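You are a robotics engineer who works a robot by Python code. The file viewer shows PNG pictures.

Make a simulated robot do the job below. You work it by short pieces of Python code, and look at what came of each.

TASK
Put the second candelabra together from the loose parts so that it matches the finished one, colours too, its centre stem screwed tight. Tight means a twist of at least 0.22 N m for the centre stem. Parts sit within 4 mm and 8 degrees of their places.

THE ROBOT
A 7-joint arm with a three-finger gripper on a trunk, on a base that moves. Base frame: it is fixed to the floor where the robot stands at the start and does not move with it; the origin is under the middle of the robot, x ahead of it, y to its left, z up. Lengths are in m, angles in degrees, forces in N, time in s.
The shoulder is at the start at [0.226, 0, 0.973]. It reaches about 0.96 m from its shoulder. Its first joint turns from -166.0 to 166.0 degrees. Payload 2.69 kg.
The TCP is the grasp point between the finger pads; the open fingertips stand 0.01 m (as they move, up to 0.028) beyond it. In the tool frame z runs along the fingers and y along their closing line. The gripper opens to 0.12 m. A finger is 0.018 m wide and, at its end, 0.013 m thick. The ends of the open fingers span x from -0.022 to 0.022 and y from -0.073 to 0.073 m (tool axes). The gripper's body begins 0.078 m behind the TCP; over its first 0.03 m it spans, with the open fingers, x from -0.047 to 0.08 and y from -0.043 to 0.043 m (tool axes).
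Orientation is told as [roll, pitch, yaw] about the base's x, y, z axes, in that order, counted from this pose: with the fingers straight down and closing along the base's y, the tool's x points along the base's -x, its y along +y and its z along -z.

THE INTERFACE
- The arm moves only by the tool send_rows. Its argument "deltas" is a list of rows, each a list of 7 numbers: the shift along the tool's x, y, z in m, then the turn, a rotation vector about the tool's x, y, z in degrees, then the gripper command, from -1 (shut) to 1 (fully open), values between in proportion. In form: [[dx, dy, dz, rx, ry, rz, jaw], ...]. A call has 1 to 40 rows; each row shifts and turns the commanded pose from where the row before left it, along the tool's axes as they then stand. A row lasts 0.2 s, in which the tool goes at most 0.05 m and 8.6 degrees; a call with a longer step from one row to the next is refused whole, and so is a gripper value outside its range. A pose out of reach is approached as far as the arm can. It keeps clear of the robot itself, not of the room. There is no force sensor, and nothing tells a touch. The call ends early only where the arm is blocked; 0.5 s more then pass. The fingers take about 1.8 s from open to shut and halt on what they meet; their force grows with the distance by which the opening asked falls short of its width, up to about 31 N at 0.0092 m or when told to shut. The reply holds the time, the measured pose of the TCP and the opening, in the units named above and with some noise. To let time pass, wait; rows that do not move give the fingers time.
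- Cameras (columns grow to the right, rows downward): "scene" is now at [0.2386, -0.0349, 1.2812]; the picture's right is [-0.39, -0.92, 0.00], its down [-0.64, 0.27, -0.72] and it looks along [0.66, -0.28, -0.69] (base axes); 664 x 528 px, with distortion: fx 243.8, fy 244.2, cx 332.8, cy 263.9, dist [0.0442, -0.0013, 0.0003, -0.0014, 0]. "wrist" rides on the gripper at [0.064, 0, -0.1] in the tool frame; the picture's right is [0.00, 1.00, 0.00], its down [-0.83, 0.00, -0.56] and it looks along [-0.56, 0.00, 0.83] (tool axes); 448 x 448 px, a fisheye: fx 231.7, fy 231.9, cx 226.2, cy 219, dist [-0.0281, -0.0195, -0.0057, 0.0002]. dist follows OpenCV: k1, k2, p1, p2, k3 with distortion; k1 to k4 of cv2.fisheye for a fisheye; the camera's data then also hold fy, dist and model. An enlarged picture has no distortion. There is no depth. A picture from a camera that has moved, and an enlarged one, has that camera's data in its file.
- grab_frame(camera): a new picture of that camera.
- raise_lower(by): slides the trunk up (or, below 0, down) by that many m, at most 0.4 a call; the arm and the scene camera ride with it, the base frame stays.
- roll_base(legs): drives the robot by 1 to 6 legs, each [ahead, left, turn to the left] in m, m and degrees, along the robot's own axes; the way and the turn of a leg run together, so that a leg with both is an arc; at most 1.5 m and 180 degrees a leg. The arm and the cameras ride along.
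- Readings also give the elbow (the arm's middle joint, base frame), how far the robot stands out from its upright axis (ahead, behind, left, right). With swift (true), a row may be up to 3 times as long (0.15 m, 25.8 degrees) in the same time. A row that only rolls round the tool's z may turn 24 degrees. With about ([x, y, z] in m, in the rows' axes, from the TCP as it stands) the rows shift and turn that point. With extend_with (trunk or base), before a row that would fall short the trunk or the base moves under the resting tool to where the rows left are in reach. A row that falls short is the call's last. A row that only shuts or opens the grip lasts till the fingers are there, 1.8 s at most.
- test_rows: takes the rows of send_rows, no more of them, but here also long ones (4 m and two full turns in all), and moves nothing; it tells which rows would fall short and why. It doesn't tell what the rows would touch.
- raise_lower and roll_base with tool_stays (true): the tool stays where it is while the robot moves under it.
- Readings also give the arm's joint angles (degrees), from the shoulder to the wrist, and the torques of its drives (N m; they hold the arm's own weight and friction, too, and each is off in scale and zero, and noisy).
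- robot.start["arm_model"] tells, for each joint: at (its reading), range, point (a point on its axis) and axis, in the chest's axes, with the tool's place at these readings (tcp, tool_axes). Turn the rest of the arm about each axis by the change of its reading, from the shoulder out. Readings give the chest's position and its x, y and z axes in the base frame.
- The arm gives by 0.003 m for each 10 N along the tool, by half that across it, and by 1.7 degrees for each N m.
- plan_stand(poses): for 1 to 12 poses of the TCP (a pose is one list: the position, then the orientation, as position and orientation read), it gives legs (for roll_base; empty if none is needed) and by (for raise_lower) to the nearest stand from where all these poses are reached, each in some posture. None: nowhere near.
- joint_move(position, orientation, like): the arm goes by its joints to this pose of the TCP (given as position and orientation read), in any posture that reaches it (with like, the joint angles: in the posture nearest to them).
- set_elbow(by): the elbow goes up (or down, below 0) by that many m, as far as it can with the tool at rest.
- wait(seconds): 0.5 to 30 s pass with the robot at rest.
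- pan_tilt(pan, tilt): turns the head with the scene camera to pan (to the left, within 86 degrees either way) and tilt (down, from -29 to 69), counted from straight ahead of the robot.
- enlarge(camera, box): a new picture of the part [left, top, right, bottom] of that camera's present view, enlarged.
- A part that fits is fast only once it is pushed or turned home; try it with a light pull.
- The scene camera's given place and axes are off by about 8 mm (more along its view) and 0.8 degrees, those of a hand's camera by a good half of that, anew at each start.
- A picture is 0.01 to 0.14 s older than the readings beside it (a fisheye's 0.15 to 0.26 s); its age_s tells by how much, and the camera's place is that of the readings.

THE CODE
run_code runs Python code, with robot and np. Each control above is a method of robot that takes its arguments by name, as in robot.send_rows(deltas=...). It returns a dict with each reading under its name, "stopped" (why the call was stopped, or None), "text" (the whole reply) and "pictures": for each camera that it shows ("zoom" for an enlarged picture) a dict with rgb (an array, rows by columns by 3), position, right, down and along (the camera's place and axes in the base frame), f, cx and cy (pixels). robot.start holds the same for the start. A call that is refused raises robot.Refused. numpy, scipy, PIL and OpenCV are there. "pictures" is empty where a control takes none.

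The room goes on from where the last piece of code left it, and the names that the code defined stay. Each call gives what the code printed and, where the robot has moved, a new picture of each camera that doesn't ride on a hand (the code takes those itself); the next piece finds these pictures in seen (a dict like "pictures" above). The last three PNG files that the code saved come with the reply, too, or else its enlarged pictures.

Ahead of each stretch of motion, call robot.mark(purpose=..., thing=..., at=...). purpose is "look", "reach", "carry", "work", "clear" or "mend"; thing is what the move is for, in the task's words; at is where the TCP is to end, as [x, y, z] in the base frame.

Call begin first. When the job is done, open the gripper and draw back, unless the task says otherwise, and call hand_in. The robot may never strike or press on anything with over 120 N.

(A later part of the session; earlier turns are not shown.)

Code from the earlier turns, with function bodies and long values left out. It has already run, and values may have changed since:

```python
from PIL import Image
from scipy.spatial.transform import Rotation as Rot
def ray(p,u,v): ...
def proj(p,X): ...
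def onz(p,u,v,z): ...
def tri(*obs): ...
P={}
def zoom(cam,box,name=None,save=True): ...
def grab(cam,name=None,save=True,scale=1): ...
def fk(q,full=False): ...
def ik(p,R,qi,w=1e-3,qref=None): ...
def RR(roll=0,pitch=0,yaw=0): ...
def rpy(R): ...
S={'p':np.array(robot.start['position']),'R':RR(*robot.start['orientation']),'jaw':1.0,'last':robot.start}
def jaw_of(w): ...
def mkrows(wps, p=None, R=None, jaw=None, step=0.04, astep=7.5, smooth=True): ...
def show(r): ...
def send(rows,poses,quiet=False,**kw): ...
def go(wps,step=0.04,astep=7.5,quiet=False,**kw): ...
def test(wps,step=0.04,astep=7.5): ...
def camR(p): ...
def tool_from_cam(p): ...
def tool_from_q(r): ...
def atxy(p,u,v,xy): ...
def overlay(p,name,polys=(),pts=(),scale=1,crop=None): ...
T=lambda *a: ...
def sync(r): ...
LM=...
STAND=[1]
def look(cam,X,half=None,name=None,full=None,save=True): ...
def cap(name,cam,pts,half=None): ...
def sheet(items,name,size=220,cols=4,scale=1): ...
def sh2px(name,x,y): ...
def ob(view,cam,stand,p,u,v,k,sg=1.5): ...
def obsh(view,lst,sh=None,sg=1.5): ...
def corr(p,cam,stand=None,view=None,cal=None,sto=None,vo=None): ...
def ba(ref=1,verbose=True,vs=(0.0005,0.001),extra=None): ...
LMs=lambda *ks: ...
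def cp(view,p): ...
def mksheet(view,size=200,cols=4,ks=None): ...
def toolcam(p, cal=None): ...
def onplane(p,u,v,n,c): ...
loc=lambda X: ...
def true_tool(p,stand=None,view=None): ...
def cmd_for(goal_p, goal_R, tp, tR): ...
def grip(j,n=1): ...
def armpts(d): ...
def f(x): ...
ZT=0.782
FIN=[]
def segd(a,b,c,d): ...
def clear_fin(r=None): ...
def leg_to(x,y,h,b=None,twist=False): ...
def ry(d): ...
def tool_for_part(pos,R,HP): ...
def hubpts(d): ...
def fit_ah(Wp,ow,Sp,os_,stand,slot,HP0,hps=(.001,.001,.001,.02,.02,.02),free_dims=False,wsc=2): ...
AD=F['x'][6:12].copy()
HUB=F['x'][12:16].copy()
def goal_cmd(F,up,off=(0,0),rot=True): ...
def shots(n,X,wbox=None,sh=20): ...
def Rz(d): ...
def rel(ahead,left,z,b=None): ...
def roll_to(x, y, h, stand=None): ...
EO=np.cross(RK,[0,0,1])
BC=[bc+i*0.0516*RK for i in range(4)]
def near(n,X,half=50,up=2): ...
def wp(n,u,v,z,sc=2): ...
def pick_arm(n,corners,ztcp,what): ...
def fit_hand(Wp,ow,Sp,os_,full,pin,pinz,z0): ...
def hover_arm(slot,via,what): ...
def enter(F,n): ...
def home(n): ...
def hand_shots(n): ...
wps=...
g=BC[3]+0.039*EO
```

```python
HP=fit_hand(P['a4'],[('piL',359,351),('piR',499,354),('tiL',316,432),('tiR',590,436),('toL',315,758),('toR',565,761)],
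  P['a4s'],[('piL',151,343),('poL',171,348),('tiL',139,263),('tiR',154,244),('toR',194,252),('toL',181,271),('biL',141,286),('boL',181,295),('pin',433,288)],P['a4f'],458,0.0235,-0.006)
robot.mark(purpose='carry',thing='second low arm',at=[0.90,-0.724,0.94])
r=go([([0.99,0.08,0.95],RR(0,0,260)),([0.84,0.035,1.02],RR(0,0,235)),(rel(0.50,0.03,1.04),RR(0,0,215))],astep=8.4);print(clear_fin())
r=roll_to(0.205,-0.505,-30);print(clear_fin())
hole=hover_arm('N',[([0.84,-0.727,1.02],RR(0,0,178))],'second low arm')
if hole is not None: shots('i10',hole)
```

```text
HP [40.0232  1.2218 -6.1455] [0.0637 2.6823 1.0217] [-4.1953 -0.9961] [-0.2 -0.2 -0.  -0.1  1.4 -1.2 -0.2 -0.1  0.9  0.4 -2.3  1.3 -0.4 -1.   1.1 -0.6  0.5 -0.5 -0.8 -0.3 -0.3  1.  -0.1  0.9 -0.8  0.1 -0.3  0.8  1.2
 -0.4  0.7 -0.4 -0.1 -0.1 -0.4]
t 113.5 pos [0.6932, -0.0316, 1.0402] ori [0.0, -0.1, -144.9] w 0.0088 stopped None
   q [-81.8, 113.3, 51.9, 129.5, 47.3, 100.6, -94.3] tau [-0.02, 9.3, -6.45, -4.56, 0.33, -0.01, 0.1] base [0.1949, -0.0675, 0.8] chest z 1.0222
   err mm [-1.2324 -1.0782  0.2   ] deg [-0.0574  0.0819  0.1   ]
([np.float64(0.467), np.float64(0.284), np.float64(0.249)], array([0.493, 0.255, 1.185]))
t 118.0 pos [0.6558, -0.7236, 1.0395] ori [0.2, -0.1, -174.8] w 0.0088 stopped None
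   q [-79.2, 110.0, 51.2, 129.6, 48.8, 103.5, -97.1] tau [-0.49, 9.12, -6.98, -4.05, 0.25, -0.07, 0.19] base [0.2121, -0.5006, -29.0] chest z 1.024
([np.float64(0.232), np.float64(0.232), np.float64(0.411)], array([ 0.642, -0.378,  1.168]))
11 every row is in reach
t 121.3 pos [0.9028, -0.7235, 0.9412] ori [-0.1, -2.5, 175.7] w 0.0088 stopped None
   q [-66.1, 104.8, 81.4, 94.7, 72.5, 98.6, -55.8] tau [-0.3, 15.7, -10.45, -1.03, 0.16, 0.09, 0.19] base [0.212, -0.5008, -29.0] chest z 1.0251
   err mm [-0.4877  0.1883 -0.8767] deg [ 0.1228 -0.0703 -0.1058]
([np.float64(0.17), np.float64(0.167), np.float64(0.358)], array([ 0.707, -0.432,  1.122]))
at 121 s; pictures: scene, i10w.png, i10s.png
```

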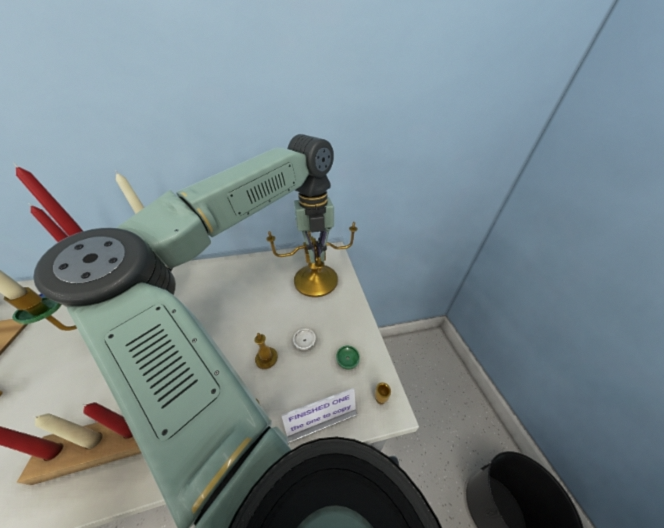

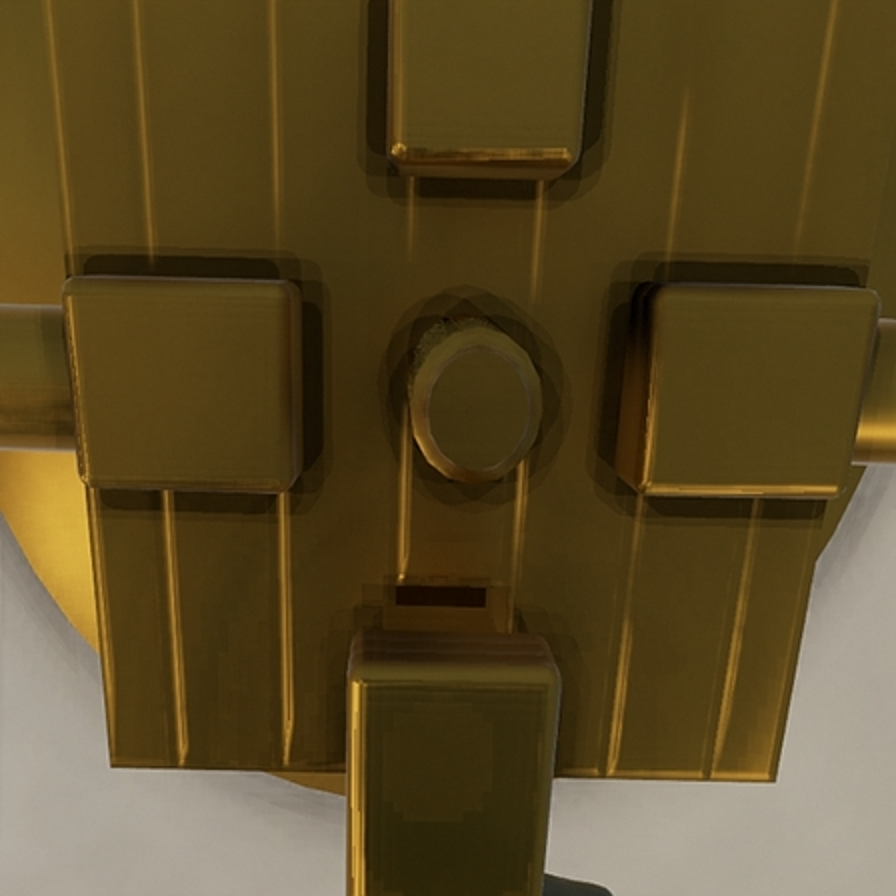

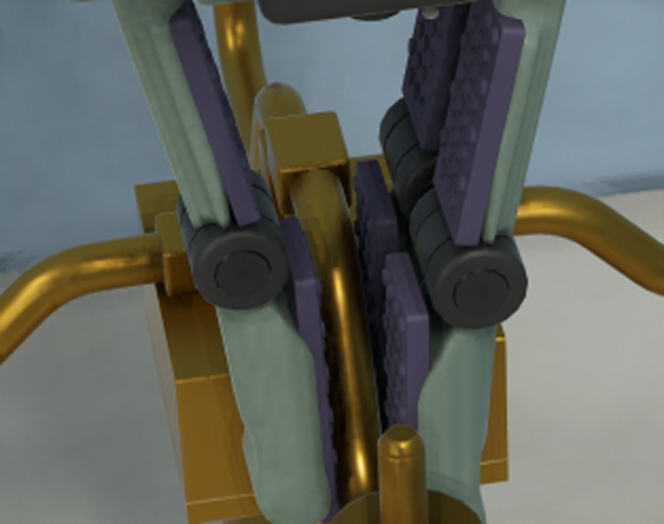

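```python
def bright(p,name,crop=None,out=896,gamma=0.7):
    a=p['rgb'].astype(float)
    if crop: a=a[crop[1]:crop[3],crop[0]:crop[2]]
    lo,hi=np.percentile(a,0.5),np.percentile(a,99.5);a=np.clip((a-lo)/(hi-lo),0,1)**gamma*255
    im=Image.fromarray(a.astype(np.uint8));im.resize((out,int(out*im.height/im.width)),Image.BICUBIC).save(name+'.png')
bright(P['i10w'],'a',[168,264,280,376])
z=zoom('wrist',[170,30,298,158],'i10b',save=False);bright(z,'b')
```

```text
at 121 s; pictures: a.png, b.png
```

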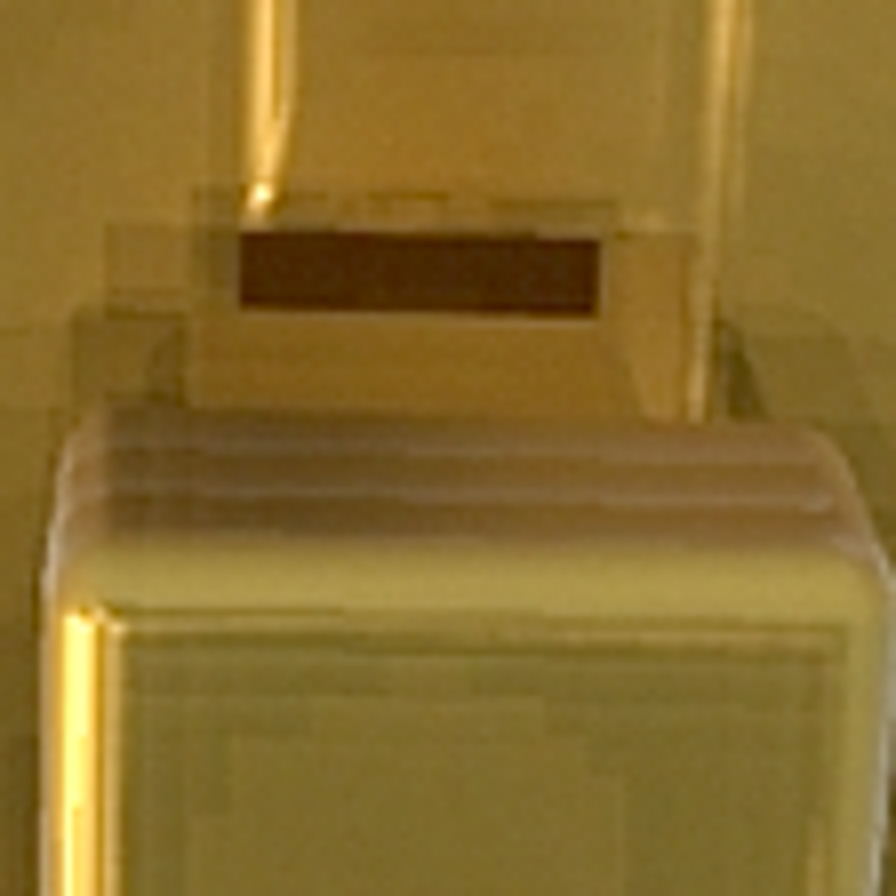

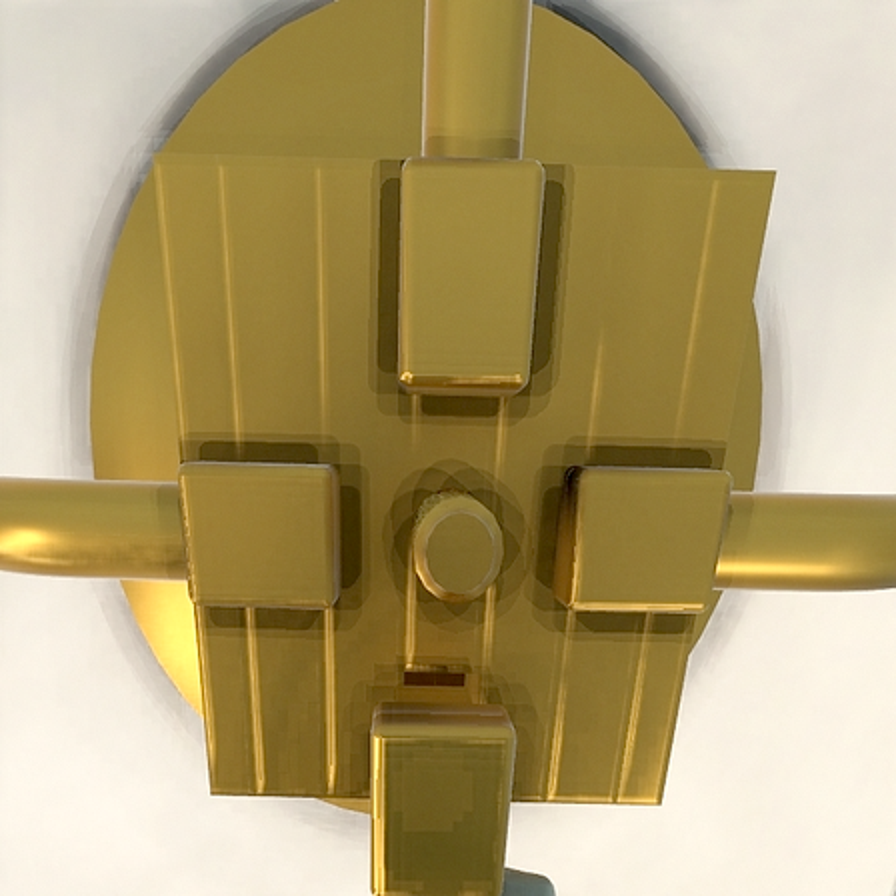

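```python
def conv(pa,pb,k,u,v):
    o,d=ray(pa,u/2-.25,v/2-.25);uv=proj(pb,o+d)[0];return (k,uv[0]*2+.5,uv[1]*2+.5)
ow=[('Hnl',110,768),('Hnr',776,782),('Nfl',396,586),('Nfr',508.5,587.5),('piL',382.7,605.7),('piR',489.8,607.7),('tiL',347,671),('tiR',560,675)]+[conv(P['i10b'],P['i10w'],*o) for o in [('Hfl',154,152),('Hfr',776,171)]]
os_=[('Hfl',135,186),('Hnl',176,379),('Hnr',506,334),('tiL',268,117),('tiR',336,110),('toR',349,163),('toL',275,171)]
F=fit_ah(P['i10w'],ow,P['i10s'],os_,STAND[0],'N',HP,hps=(3e-4,2e-4,7e-4,.005,.01,.005))
if np.linalg.norm((F['Rg'].T@(F['tip']-F['hole']))[:2])<0.002: HP=F['HP'].copy();enter(F,'i11');bright(P['i11w'],'i11w')
```

```text
rms 1.75 worst [('Hnr', np.float64(3.8)), ('toL', np.float64(4.0))]
HP [39.8004  1.1769 -6.0843] [-0.2787  2.9655  1.3139] AD [ 8.0984 23.2893  7.1817  7.2888 11.4683  9.6681] HD [55.4864 17.9013  8.6879]
hub [ 0.9622 -0.7306  0.9162] -4.9923327823613555 tilt [-0.0019  0.1747] scene off [ 1.2151  1.6436 -2.0059]
tip - socket in part axes (inward, side, down) mm [-0.0799 -1.5464 -5.5551] turn deg [-0.156   0.65    0.2794]
t 122.3 pos [0.9044, -0.7251, 0.9344] ori [-0.4, -3.2, 176.1] w 0.0088 stopped None
   q [-65.6, 104.4, 82.1, 94.4, 72.4, 98.5, -56.3] tau [-0.92, 15.86, -9.87, -1.26, 0.3, 0.4, 0.14] base [0.212, -0.5009, -29.0] chest z 1.025
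   err mm [ 0.9987  0.4016 -0.0785] deg [ 0.2585 -0.0261 -0.0019]
dtau [-0.62  0.16  0.58 -0.23  0.14  0.31 -0.05]
at 122 s; pictures: scene, i11s.png, i11w.png
```

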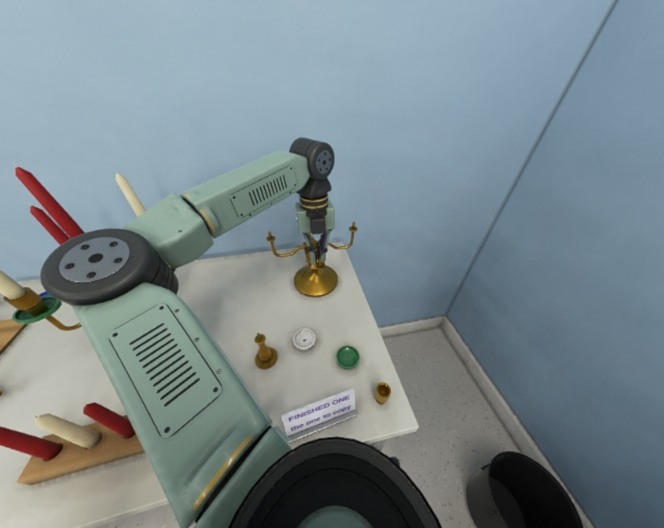

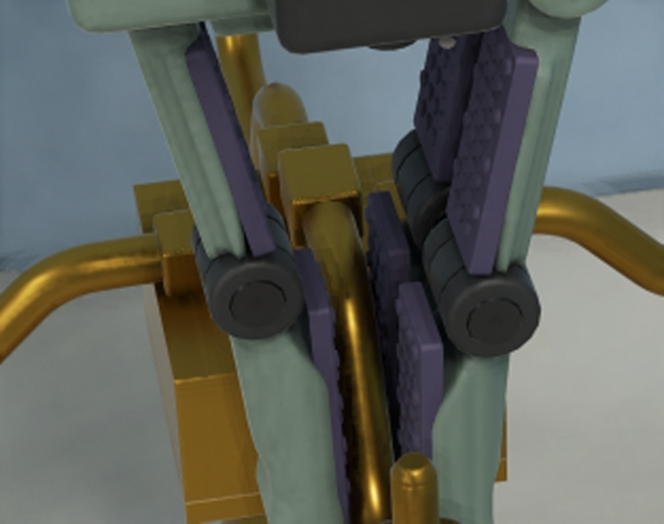

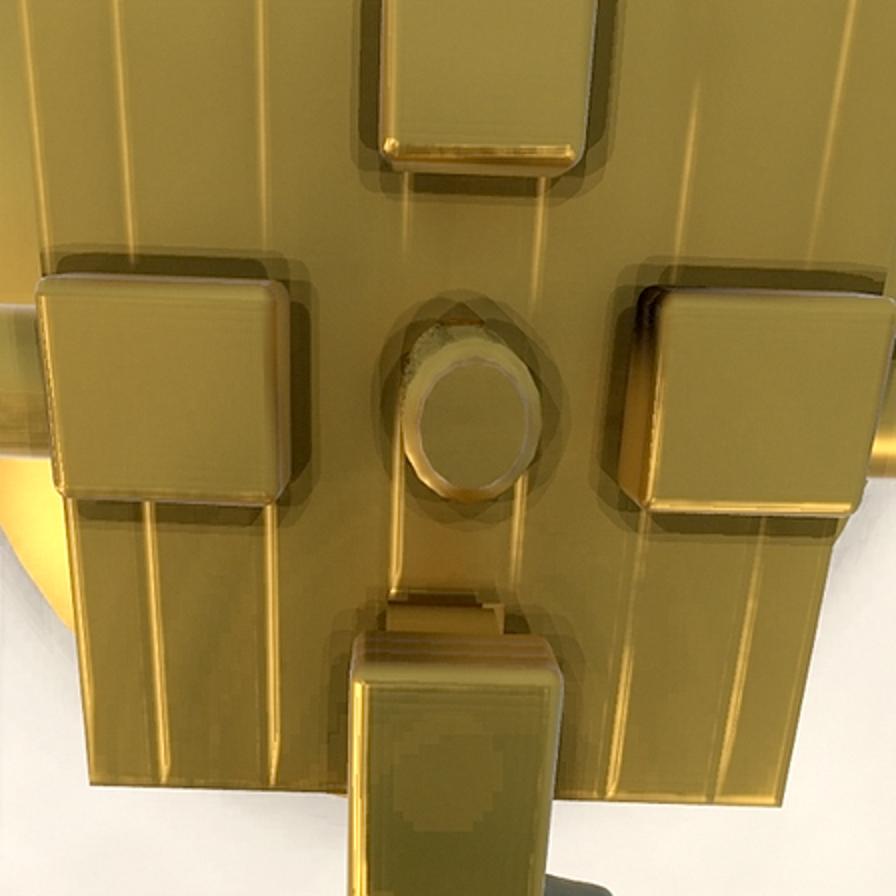

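```python
bright(P['i11w'],'a',[168,264,280,376])
z=zoom('wrist',[170,22,298,150],'i11b',save=False);bright(z,'b')
```

```text
at 122 s; pictures: a.png, b.png
```

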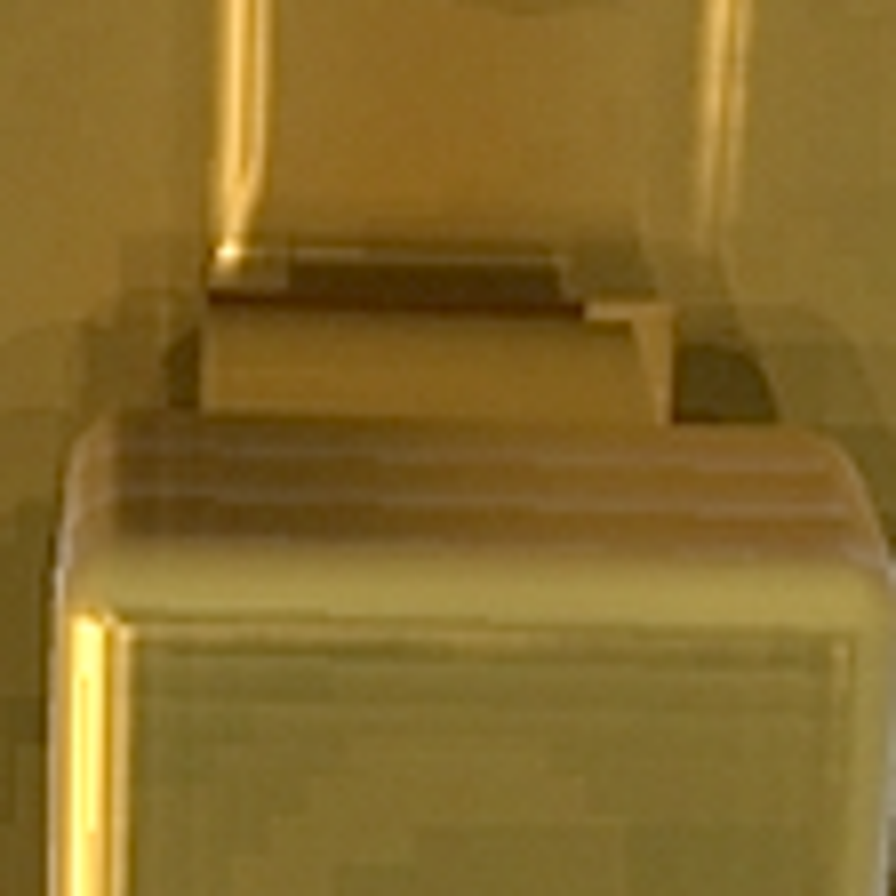

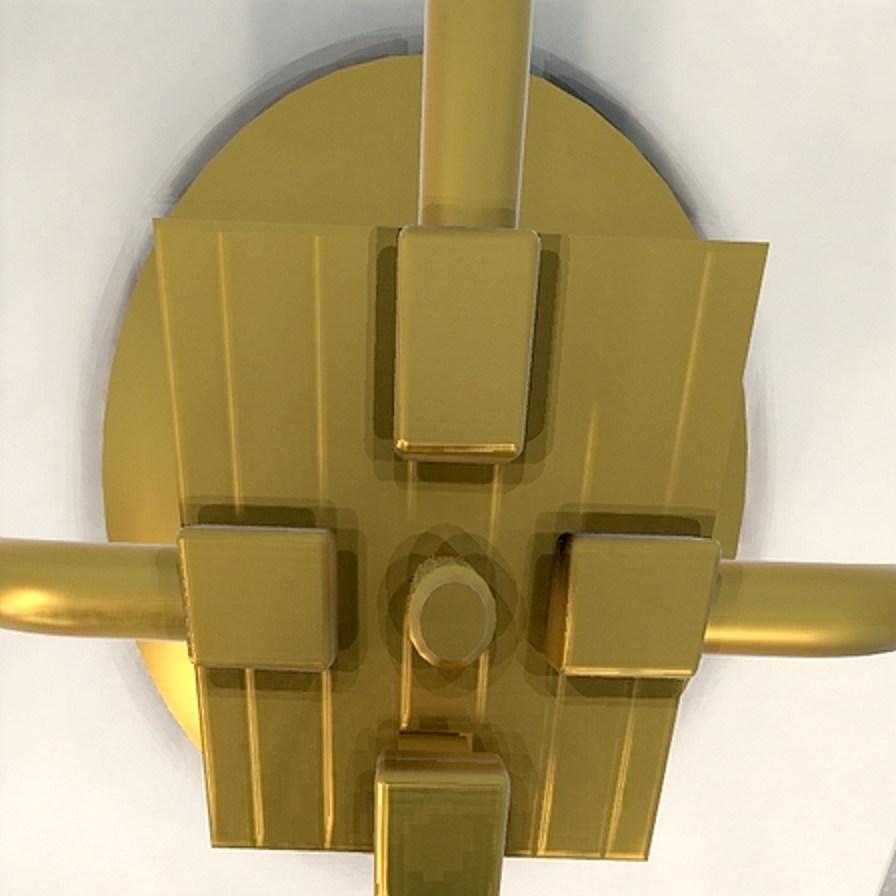

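```python
robot.mark(purpose='mend',thing='second low arm',at=list(map(float,S['p'])))
sh=F['Rg']@[0,0.0005,0];p0=S['p'].copy()
r=go([(p0+[0,0,0.003],None,None,0.003),(p0+sh+[0,0,0.003],None),(p0+sh+[0,0,-0.0005],None,None,0.002)])
shots('i12',F['hole']);bright(P['i12w'],'i12w',[168,264,280,376])
```

```text
t 123.3 pos [0.9041, -0.7248, 0.9342] ori [-0.4, -3.2, 176.4] w 0.0088 stopped None
   q [-65.6, 104.4, 82.1, 94.5, 72.4, 98.5, -56.4] tau [0.03, 16.04, -10.14, -1.04, 0.12, 0.18, 0.13] base [0.212, -0.5008, -29.0] chest z 1.025
   err mm [0.7422 1.1997 0.2214] deg [ 0.2586 -0.0254  0.2981]
at 123 s; pictures: scene, i12s.png, i12w.png
```

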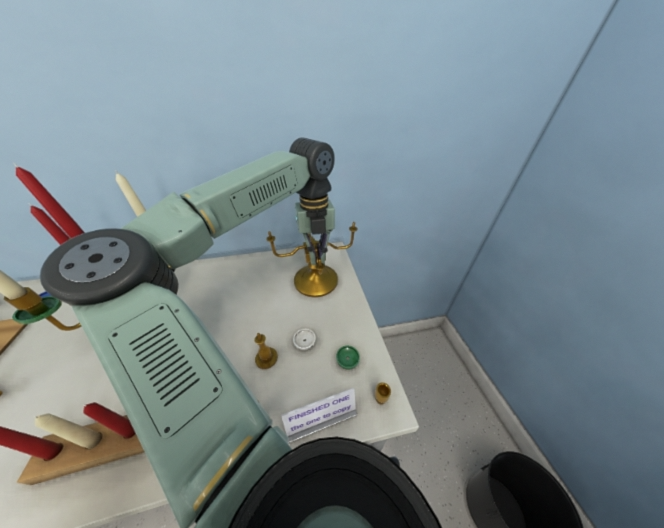

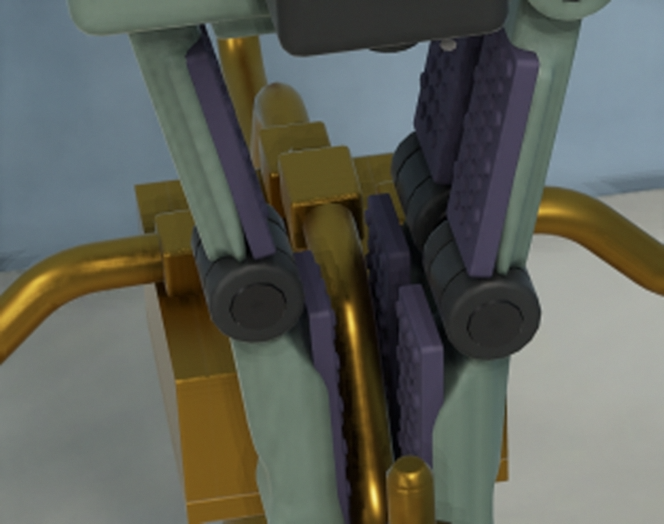

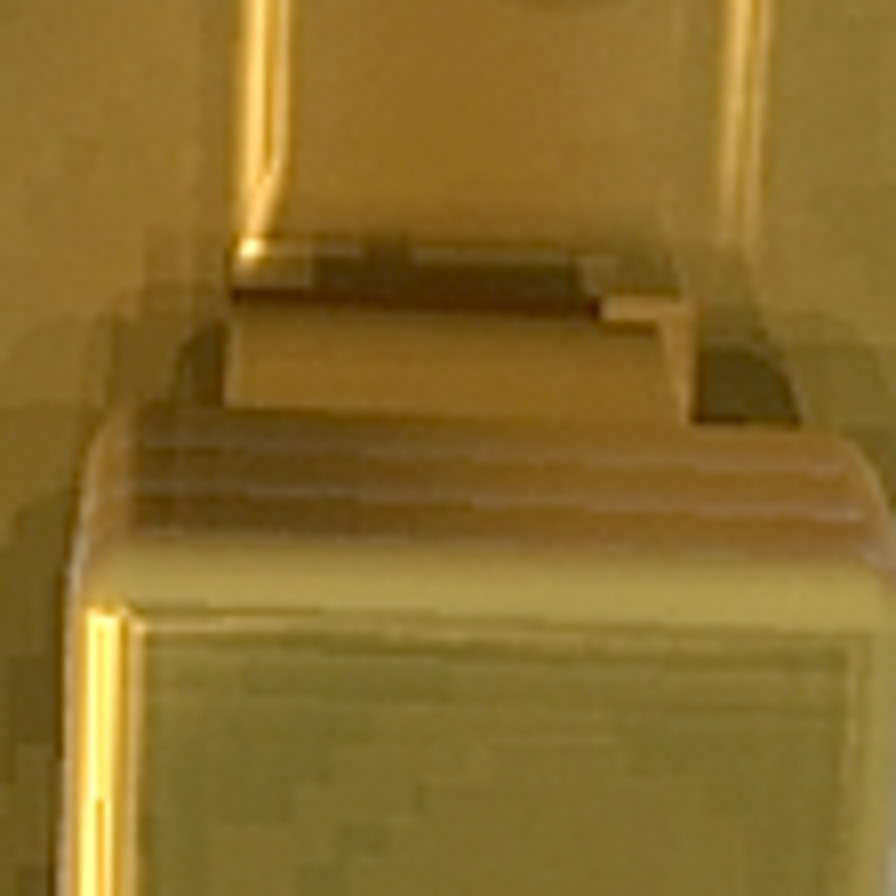

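```python
c8=lambda k,x,y:(k,(168+x/8)*2,(264+y/8)*2)
ow=[('Hnl',90,785),('Hnr',781,807),c8('Nfl',210,290),c8('Nfr',672,304),c8('piL',201,307),c8('piR',630,322),('tiL',350,672),('tiR',563,677)]+[conv(P['i11b'],P['i11w'],*o) for o in [('Hfl',153,218),('Hfr',769,242)]]
os_=[('Hfl',134,186),('Hnl',175,379),('tiL',278,150),('tiR',347,143),('toR',360,196),('toL',286,205)]
F2=fit_ah(P['i11w'],ow,P['i11s'],os_,STAND[0],'N',HP,hps=(3e-4,2e-4,3e-4,.005,.01,.005))
for n in('i10w','i11w','i12w'): a,b=true_tool(P[n],None);print(n,a,rpy(b),a+b@(HP[:3]+Rot.from_rotvec(HP[3:]).apply([0,0,AD[1]])))
```

```text
rms 1.26 worst [('toL', np.float64(3.0))]
HP [39.6459  1.4205 -5.5729] [-0.4012  3.2041  1.4871] AD [ 8.0995 23.2891  7.1872  7.2931 11.4749  9.6629] HD [55.4757 17.9014  8.6833]
hub [ 0.9611 -0.7313  0.9151] -5.156178257555522 tilt [0.0448 0.1111] scene off [ 2.3836  1.9925 -1.683 ]
tip - socket in part axes (inward, side, down) mm [-0.143  -0.5084  0.825 ] turn deg [-0.2732  0.0165 -0.0036]
i10w [ 0.9044 -0.7235  0.9408] [ -0.1295  -2.4895 176.0422] [ 0.9444 -0.7275  0.9218]
i11w [ 0.9035 -0.7251  0.9344] [ -0.2069  -3.3029 176.3341] [ 0.9433 -0.7289  0.9148]
i12w [ 0.9033 -0.7248  0.9341] [ -0.2746  -3.3093 176.4436] [ 0.9431 -0.7285  0.9145]
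at 123 s; pictures: none, as the robot has not moved
```

```python
p0=S['p'].copy();sh=F['Rg']@[0,0.0005,0]
r=go([(p0+[0,0,0.0035],None,None,0.004),(p0+sh+[0,0,0.004],None)])
shots('i13',F['hole']);bright(P['i13w'],'i13w',[168,264,280,376])
```

```text
t 123.9 pos [0.9032, -0.7242, 0.9369] ori [-0.4, -3.2, 176.4] w 0.0088 stopped None
   q [-65.6, 104.7, 81.8, 94.2, 72.1, 98.8, -56.3] tau [0.05, 16.6, -10.5, -1.03, 0.11, 0.2, 0.18] base [0.212, -0.5008, -29.0] chest z 1.0251
   err mm [-0.1143  2.2978 -1.0788] deg [ 0.2586 -0.0254  0.2981]
at 124 s; pictures: scene, i13s.png, i13w.png
```

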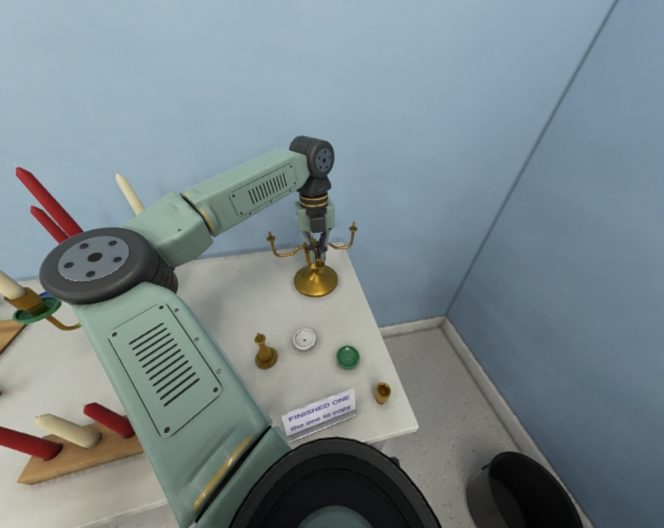

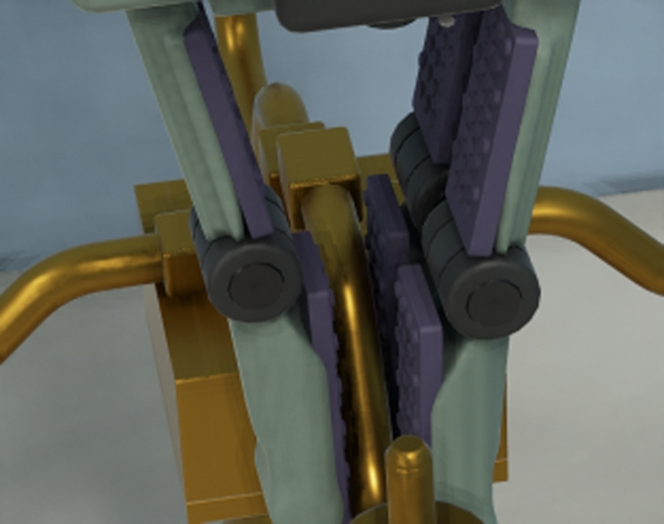

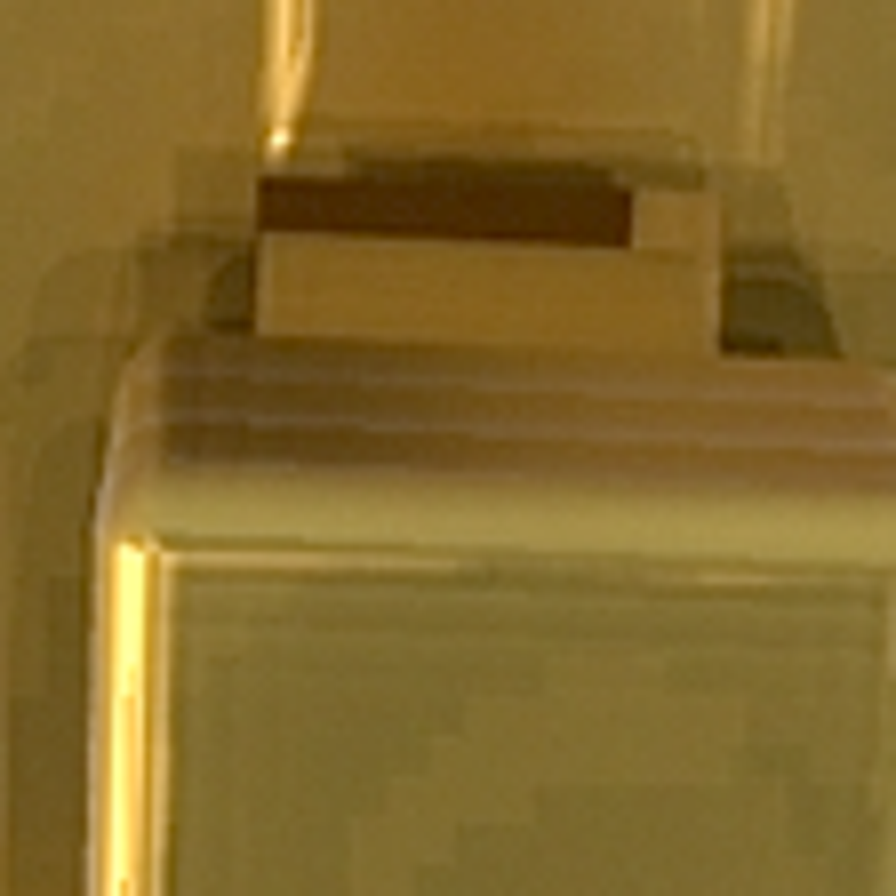

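```python
p0=S['p'].copy();sh=F['Rg']@[0.0001,0.0003,0];t0=np.array(S['last']['joint torques'])
robot.mark(purpose='carry',thing='second low arm',at=list(map(float,p0+[0,0,-0.026])))
r=go([(p0+sh+[0,0,-0.001],None),(p0+sh+[0,0,-0.007],None,None,0.003)]);print(np.array(r['joint torques'])-t0)
shots('i14',F['hole']);bright(P['i14w'],'i14w',[168,264,280,376])
```

```text
t 124.7 pos [0.904, -0.7238, 0.93] ori [-0.4, -3.3, 176.3] w 0.0088 stopped None
   q [-65.5, 104.2, 82.5, 94.6, 72.7, 98.2, -56.5] tau [-0.48, 16.16, -10.61, -0.5, 0.2, -0.01, 0.16] base [0.212, -0.5008, -29.0] chest z 1.025
   err mm [ 0.6122  3.0054 -0.9786] deg [0.2652 0.0741 0.1979]
[-0.53 -0.44 -0.11  0.53  0.09 -0.21 -0.02]
at 125 s; pictures: scene, i14s.png, i14w.png
```

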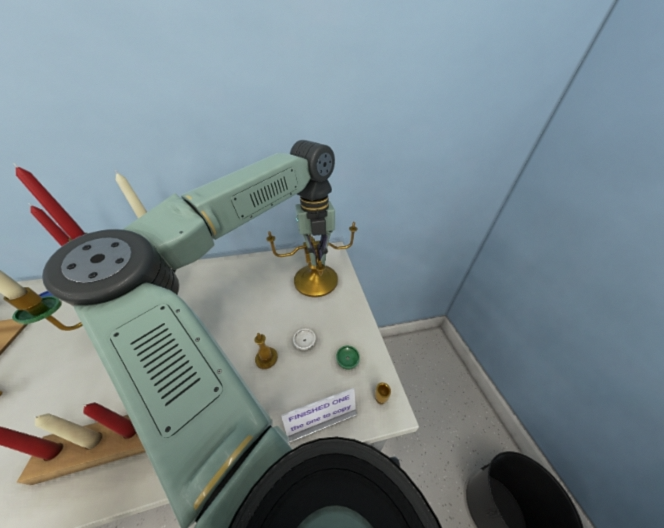

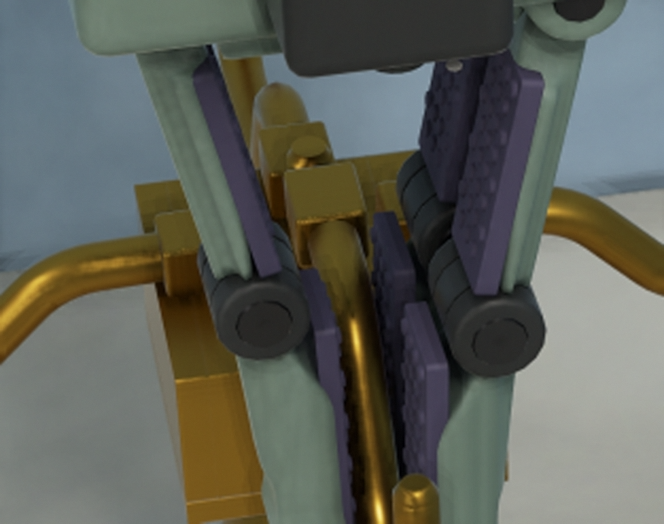

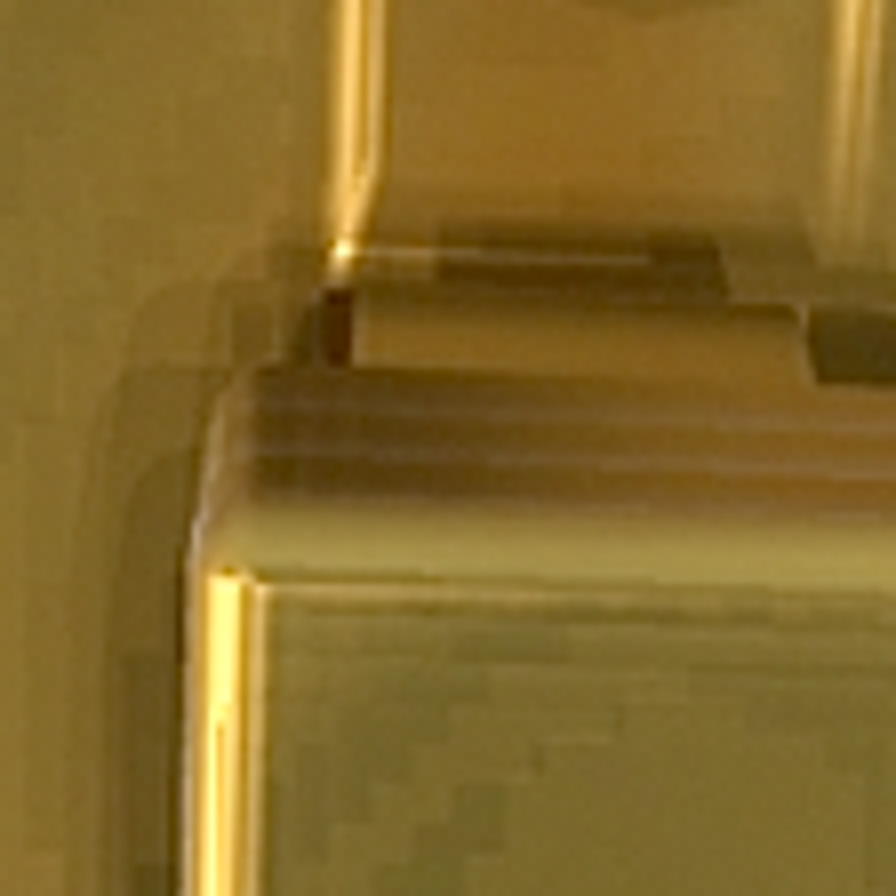

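```python
t0=np.array(S['last']['joint torques'])
r=go([(S['p']+[0,0,-0.0192],None,None,0.005)]);print(np.array(r['joint torques'])-t0)
shots('i15',F['hole']);bright(P['i15w'],'i15w')
look('scene',LM['stem']+[0,0,0.05],40,'st1')
```

```text
t 125.8 pos [0.9042, -0.7256, 0.9123] ori [-0.4, -3.2, 176.2] w 0.0088 stopped None
   q [-65.8, 102.9, 83.8, 95.6, 73.9, 96.8, -56.7] tau [-0.67, 15.99, -10.23, -0.81, 0.49, -0.06, 0.19] base [0.212, -0.5009, -29.0] chest z 1.0251
   err mm [0.8122 1.2054 0.5214] deg [ 0.2586 -0.0259  0.0981]
[-0.19 -0.17  0.38 -0.31  0.29 -0.05  0.03]
at 126 s; pictures: scene, i15s.png, i15w.png, st1.png
```

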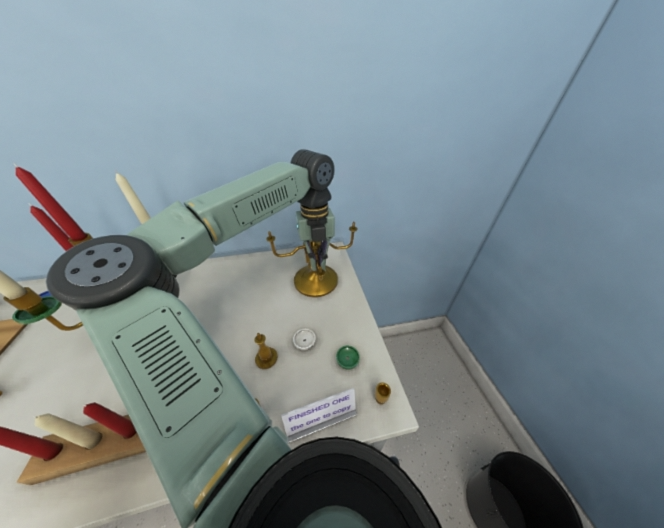

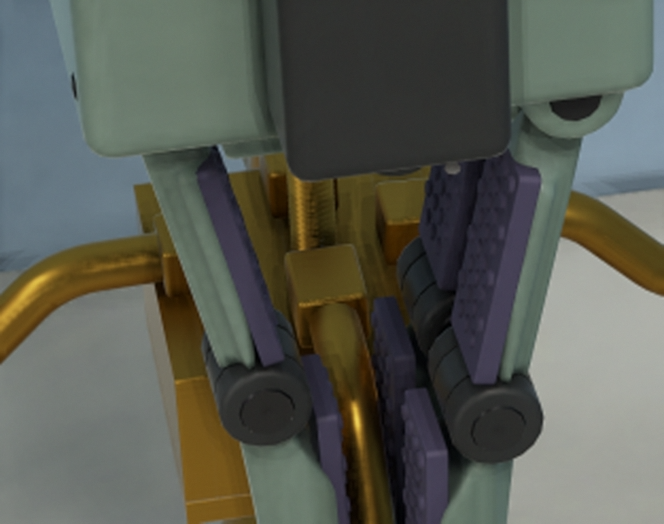

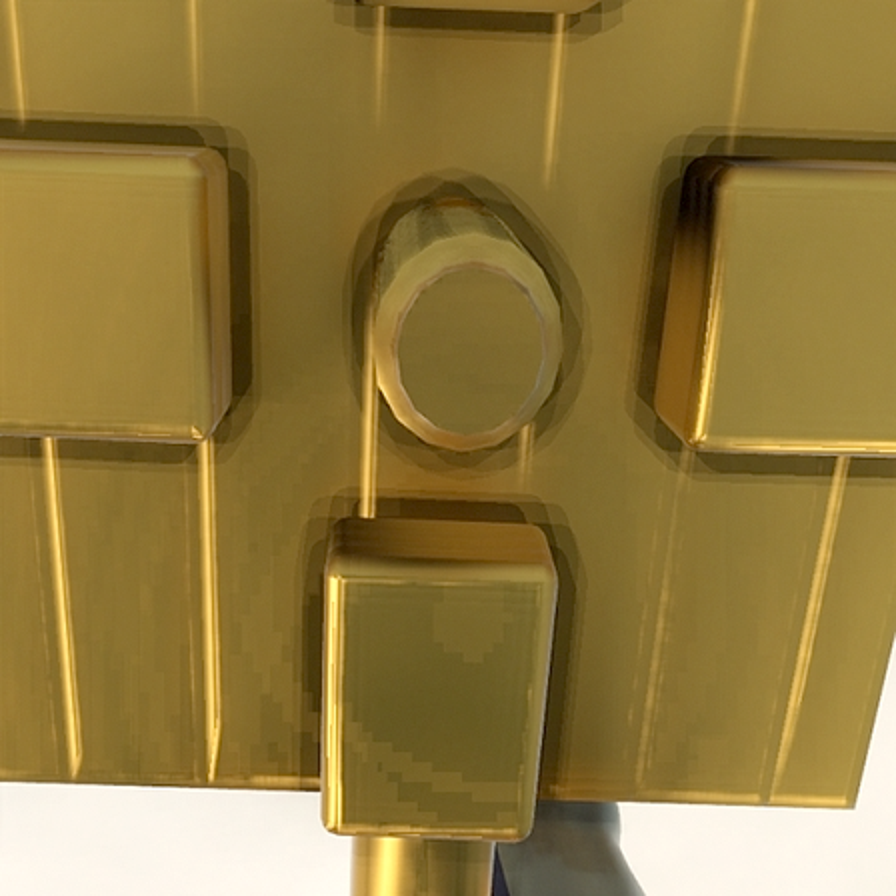

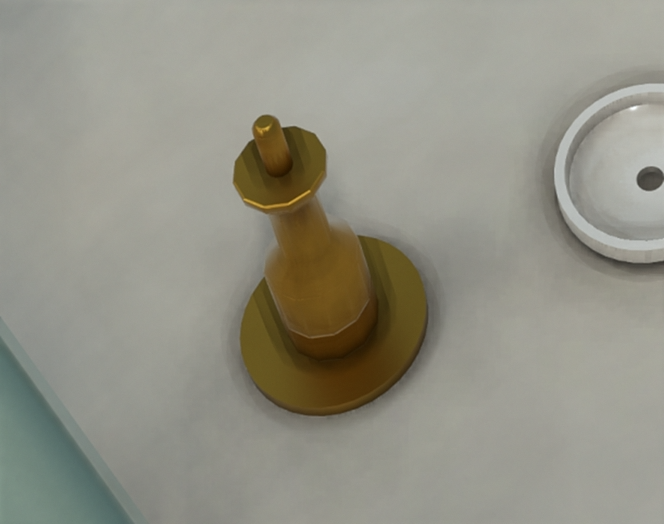

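```python
c=corr(P['st1'],'scene',None)
sb=onz(c,333,323,ZT+0.005);print('flange centre',sb)
print('flange dia',np.linalg.norm(onz(c,241,345,ZT+.005)-onz(c,427,303,ZT+.005)))
print('tip',atxy(c,265,123,sb[:2]),'collar',atxy(c,280,166,sb[:2]))
def width_at(c,a,b,xy):
    A=atxy(c,*a,xy);B=atxy(c,*b,xy);return round(np.linalg.norm((A-B)[:2])*1e3,1),round(((A[2]+B[2])/2-ZT)*1e3,1)
print('collar',width_at(c,(234,175),(326,160),sb[:2]),'pin',width_at(c,(255,150),(286,142),sb[:2]),'shaft',width_at(c,(274,232),(328,218),sb[:2]),'barrel',width_at(c,(272,292),(368,272),sb[:2]))
c=cp('s1',P['r3']);xy=onz(c,609,171,ZT+0.005)[:2];print(xy)
for uv in [(648,24),(640,56),(636,78),(627,105),(621,125),(613,160),(609,171)]: print(uv,(atxy(c,*uv,xy)[2]-ZT)*1e3)
c=cp('s1',P['f1']);xy=FIN[0][:2]
for n,uv in dict(hubtop=(325,322),flange=(325,288),barreltop=(321,228),shaftbot=(319,208),shafttop=(316,165),pan=(315,112),cupstep=(313,78),cuptop=(311,27)).items(): print(n,atxy(c,*uv,xy)[2])
print('pan',width_at(c,(257,115),(372,110),xy),'cup',width_at(c,(281,50),(343,48),xy),'foot',width_at(c,(294,105),(336,103),xy),'candle',width_at(c,(288,10),(333,9),xy),'barrel',width_at(c,(297,250),(346,248),xy))
```

```text
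flange centre [ 0.7434 -0.5542  0.787 ]
flange dia 0.05152766849348613
tip [ 0.7435 -0.5545  0.8878] collar [ 0.7435 -0.5545  0.868 ]
collar (np.float64(22.0), np.float64(85.9)) pin (np.float64(7.5), np.float64(95.8)) shaft (np.float64(13.8), np.float64(57.4)) barrel (np.float64(25.0), np.float64(28.3))
[ 0.7419 -0.5495]
(648, 24) 106.59846018381015
(640, 56) 86.02652376957253
(636, 78) 71.63149973517424
(627, 105) 52.902394915801956
(621, 125) 38.71548237303158
(613, 160) 13.412835294177029
(609, 171) 5.0000000000001155
hubtop 0.9031096571325108
flange 0.922686452849297
barreltop 0.9557391195200706
shaftbot 0.9663473351556251
shafttop 0.9884729013753989
pan 1.0145331167113294
cupstep 1.0306165917803733
cuptop 1.0538411398656515
pan (np.float64(56.9), np.float64(232.7)) cup (np.float64(29.9), np.float64(262.0)) foot (np.float64(20.7), np.float64(236.4)) candle (np.float64(21.3), np.float64(279.6)) barrel (np.float64(25.9), np.float64(162.5))
at 126 s; pictures: none, as the robot has not moved
```

```python
robot.mark(purpose='clear',thing='second low arm',at=list(map(float,S['p']+[0,0,0.08])))
grip(jaw_of(0.034))
STEM=np.array([0.743,-0.553,ZT])
robot.mark(purpose='reach',thing='centre stem',at=[0.743,-0.553,0.822])
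wps=[(S['p']+[0,0,0.045],None,None,0.025),(S['p']+[-0.01,0.005,0.08],RR(0,0,182)),([0.80,-0.62,0.99],RR(0,0,245),jaw_of(0.05)),([0.743,-0.553,0.955],RR(0,0,275)),([0.743,-0.553,0.925],None,None,0.02)]
test(wps,astep=8.4)
r=go(wps,astep=8.4);print(clear_fin())
near('st2',STEM+[0,0,0.055],65);look('scene',HUB[:3]+[0,0,0.0],50,'c')
```

```text
t 126.6 pos [0.9043, -0.7255, 0.9123] ori [-0.3, -3.2, 176.2] w 0.0334 stopped None
   q [-65.8, 102.9, 83.8, 95.6, 74.0, 96.8, -56.7] tau [-0.19, 16.02, -10.01, -0.6, 0.15, 0.1, 0.15] base [0.212, -0.5008, -29.0] chest z 1.0251
17 every row is in reach
t 130.5 pos [0.7441, -0.5527, 0.9258] ori [0.1, 0.2, -85.2] w 0.0503 stopped None
   q [-108.8, 107.1, 73.5, 130.1, 66.6, 91.1, -148.1] tau [-0.14, 10.98, -8.07, -2.36, 0.22, 0.1, 0.17] base [0.212, -0.5008, -29.0] chest z 1.0245
   err mm [1.1 0.3 0.8] deg [ 0.2078 -0.0826 -0.2002]
([np.float64(0.37), np.float64(0.222), np.float64(0.22)], array([ 0.503, -0.285,  1.14 ]))
at 130 s; pictures: scene, st2.png, c.png
```

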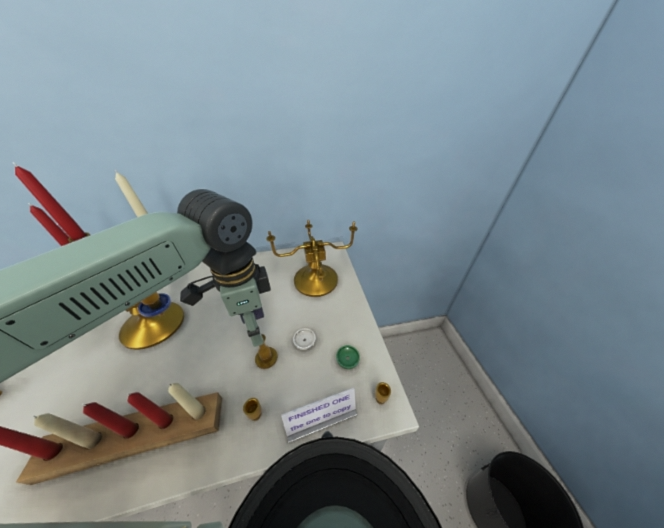

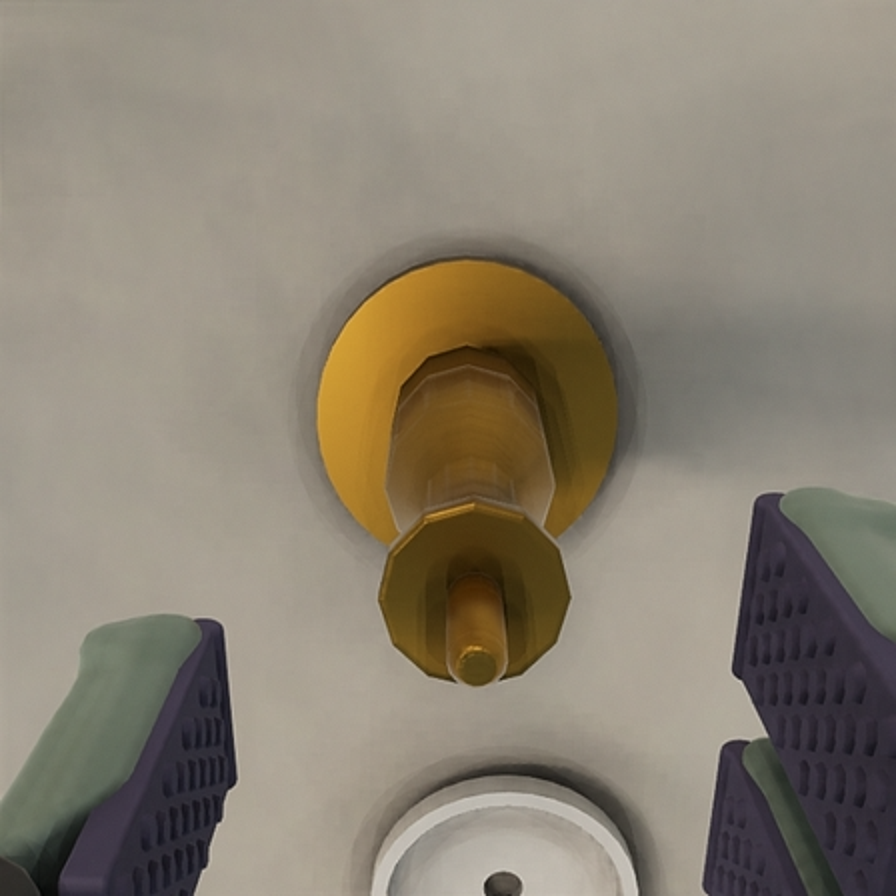

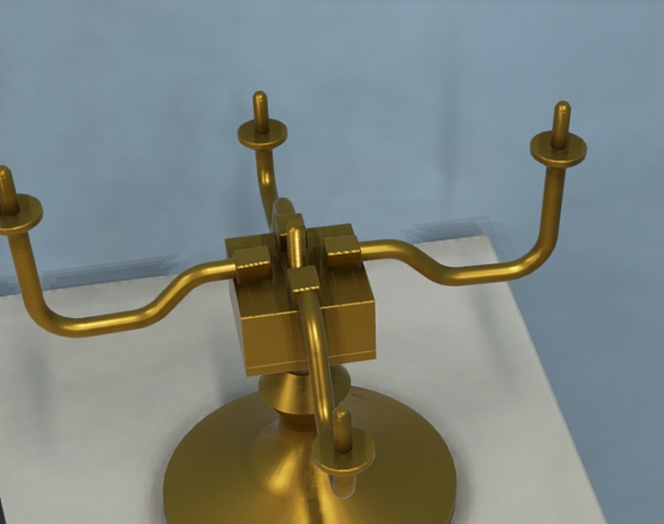

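```python
def circ_fit(pts):
    pts=np.array(pts)[:,:2];A=np.c_[2*pts,np.ones(len(pts))];s=np.linalg.lstsq(A,(pts**2).sum(1),rcond=None)[0];r=np.sqrt(s[2]+s[:2]@s[:2])
    return s[:2],r,(np.linalg.norm(pts-s[:2],axis=1)-r)*1e3
tp,tR=true_tool(P['st2'],None);print(tp,rpy(tR))
print('tip',wp('st2',476,666,0.8878))
print('collar',circ_fit([wp('st2',u,v,0.868) for u,v in [(475,508),(526,519),(561,551),(571,598),(556,644),(520,674),(430,673),(393,642),(379,596),(391,549),(427,519)]]))
print('flange top',circ_fit([wp('st2',u,v,0.787) for u,v in [(318,408),(618,410),(330,470),(604,478),(360,520),(575,522),(467,260)]]))
print('barrel base',circ_fit([wp('st2',u,v,0.787) for u,v in [(467,346),(432,355),(505,357),(403,383),(530,384)]]))
print('white',wp('st2',503,886,0.7834),LM['white'])
```

```text
[ 0.7452 -0.5534  0.9249] [  0.1293   0.0261 -84.7671]
tip [ 0.7458 -0.5538  0.8878]
collar (array([ 0.7461, -0.554 ]), np.float64(0.01155660340056037), array([-0.3808, -0.0887,  0.2229,  0.0764,  0.1144, -0.0896, -0.2806,  0.0391,  0.1564,  0.3249, -0.1139]))
flange top (array([ 0.7465, -0.5545]), np.float64(0.025621025895353703), array([ 0.184 , -0.0802, -0.1774, -0.0276, -0.03  ,  0.1348, -0.0054]))
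barrel base (array([ 0.746 , -0.5546]), np.float64(0.012575585499289962), array([ 0.0005, -0.0233,  0.0238,  0.0129, -0.0139]))
white [ 0.7638 -0.6509  0.7834] [ 0.7634 -0.6503  0.7834]
at 130 s; pictures: none, as the robot has not moved
```

```python
STEM=np.array([0.746,-0.5541,ZT]);gR=RR(0,0,275.2);gp=STEM-gR@[0,0.0006,0];gp[2]=0.822
cpos,cR=cmd_for(gp,gR,tp,tR)
r=go([(cpos+[0,0,0.07],cR,None,0.02),(cpos+[0,0,0.02],cR,None,0.025),(cpos,cR,None,0.01)])
near('st3',STEM+[0,0,0.03],75)
r=grip(-1)
near('st4',STEM+[0,0,0.03],75)
if 0.02<r['width']<0.028:
    robot.mark(purpose='carry',thing='centre stem',at=[0.961,-0.73,0.99])
    r=go([(S['p']+[0,0,0.02],None,None,0.01),(S['p']+[0,0,0.07],None,None,0.025)])
    look('scene',S['p']+[0,0,-0.01],45,'st5s');near('st5',S['p']+[0,0,-0.025],75)
```

```text
t 132.2 pos [0.7428, -0.5508, 0.8215] ori [0.0, 0.2, -85.2] w 0.0503 stopped None
   q [-107.5, 100.9, 88.5, 134.5, 81.2, 83.5, -150.7] tau [-0.34, 11.63, -8.56, 0.18, 0.25, -0.01, 0.1] base [0.212, -0.5008, -29.0] chest z 1.0238
   err mm [-0.4449  2.987  -0.6288] deg [ 0.2368 -0.1094 -0.1674]
t 133.1 pos [0.7428, -0.5508, 0.8217] ori [0.1, 0.2, -85.1] w 0.0258 stopped None
   q [-107.6, 101.0, 88.5, 134.6, 81.3, 83.4, -150.8] tau [-0.39, 11.18, -8.2, 0.17, 0.25, 0.05, 0.14] base [0.212, -0.5008, -29.0] chest z 1.0238
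t 134.4 pos [0.7422, -0.5486, 0.8943] ori [0.0, 0.2, -85.1] w 0.0258 stopped None
   q [-109.1, 105.6, 77.8, 132.1, 70.5, 88.4, -148.4] tau [0.18, 10.7, -8.84, -2.05, 0.36, -0.01, 0.16] base [0.212, -0.5008, -29.0] chest z 1.0237
   err mm [-1.0449  5.187   2.1712] deg [ 0.2368 -0.1092 -0.0674]
at 134 s; pictures: scene, st4.png, st5s.png, st5.png
```

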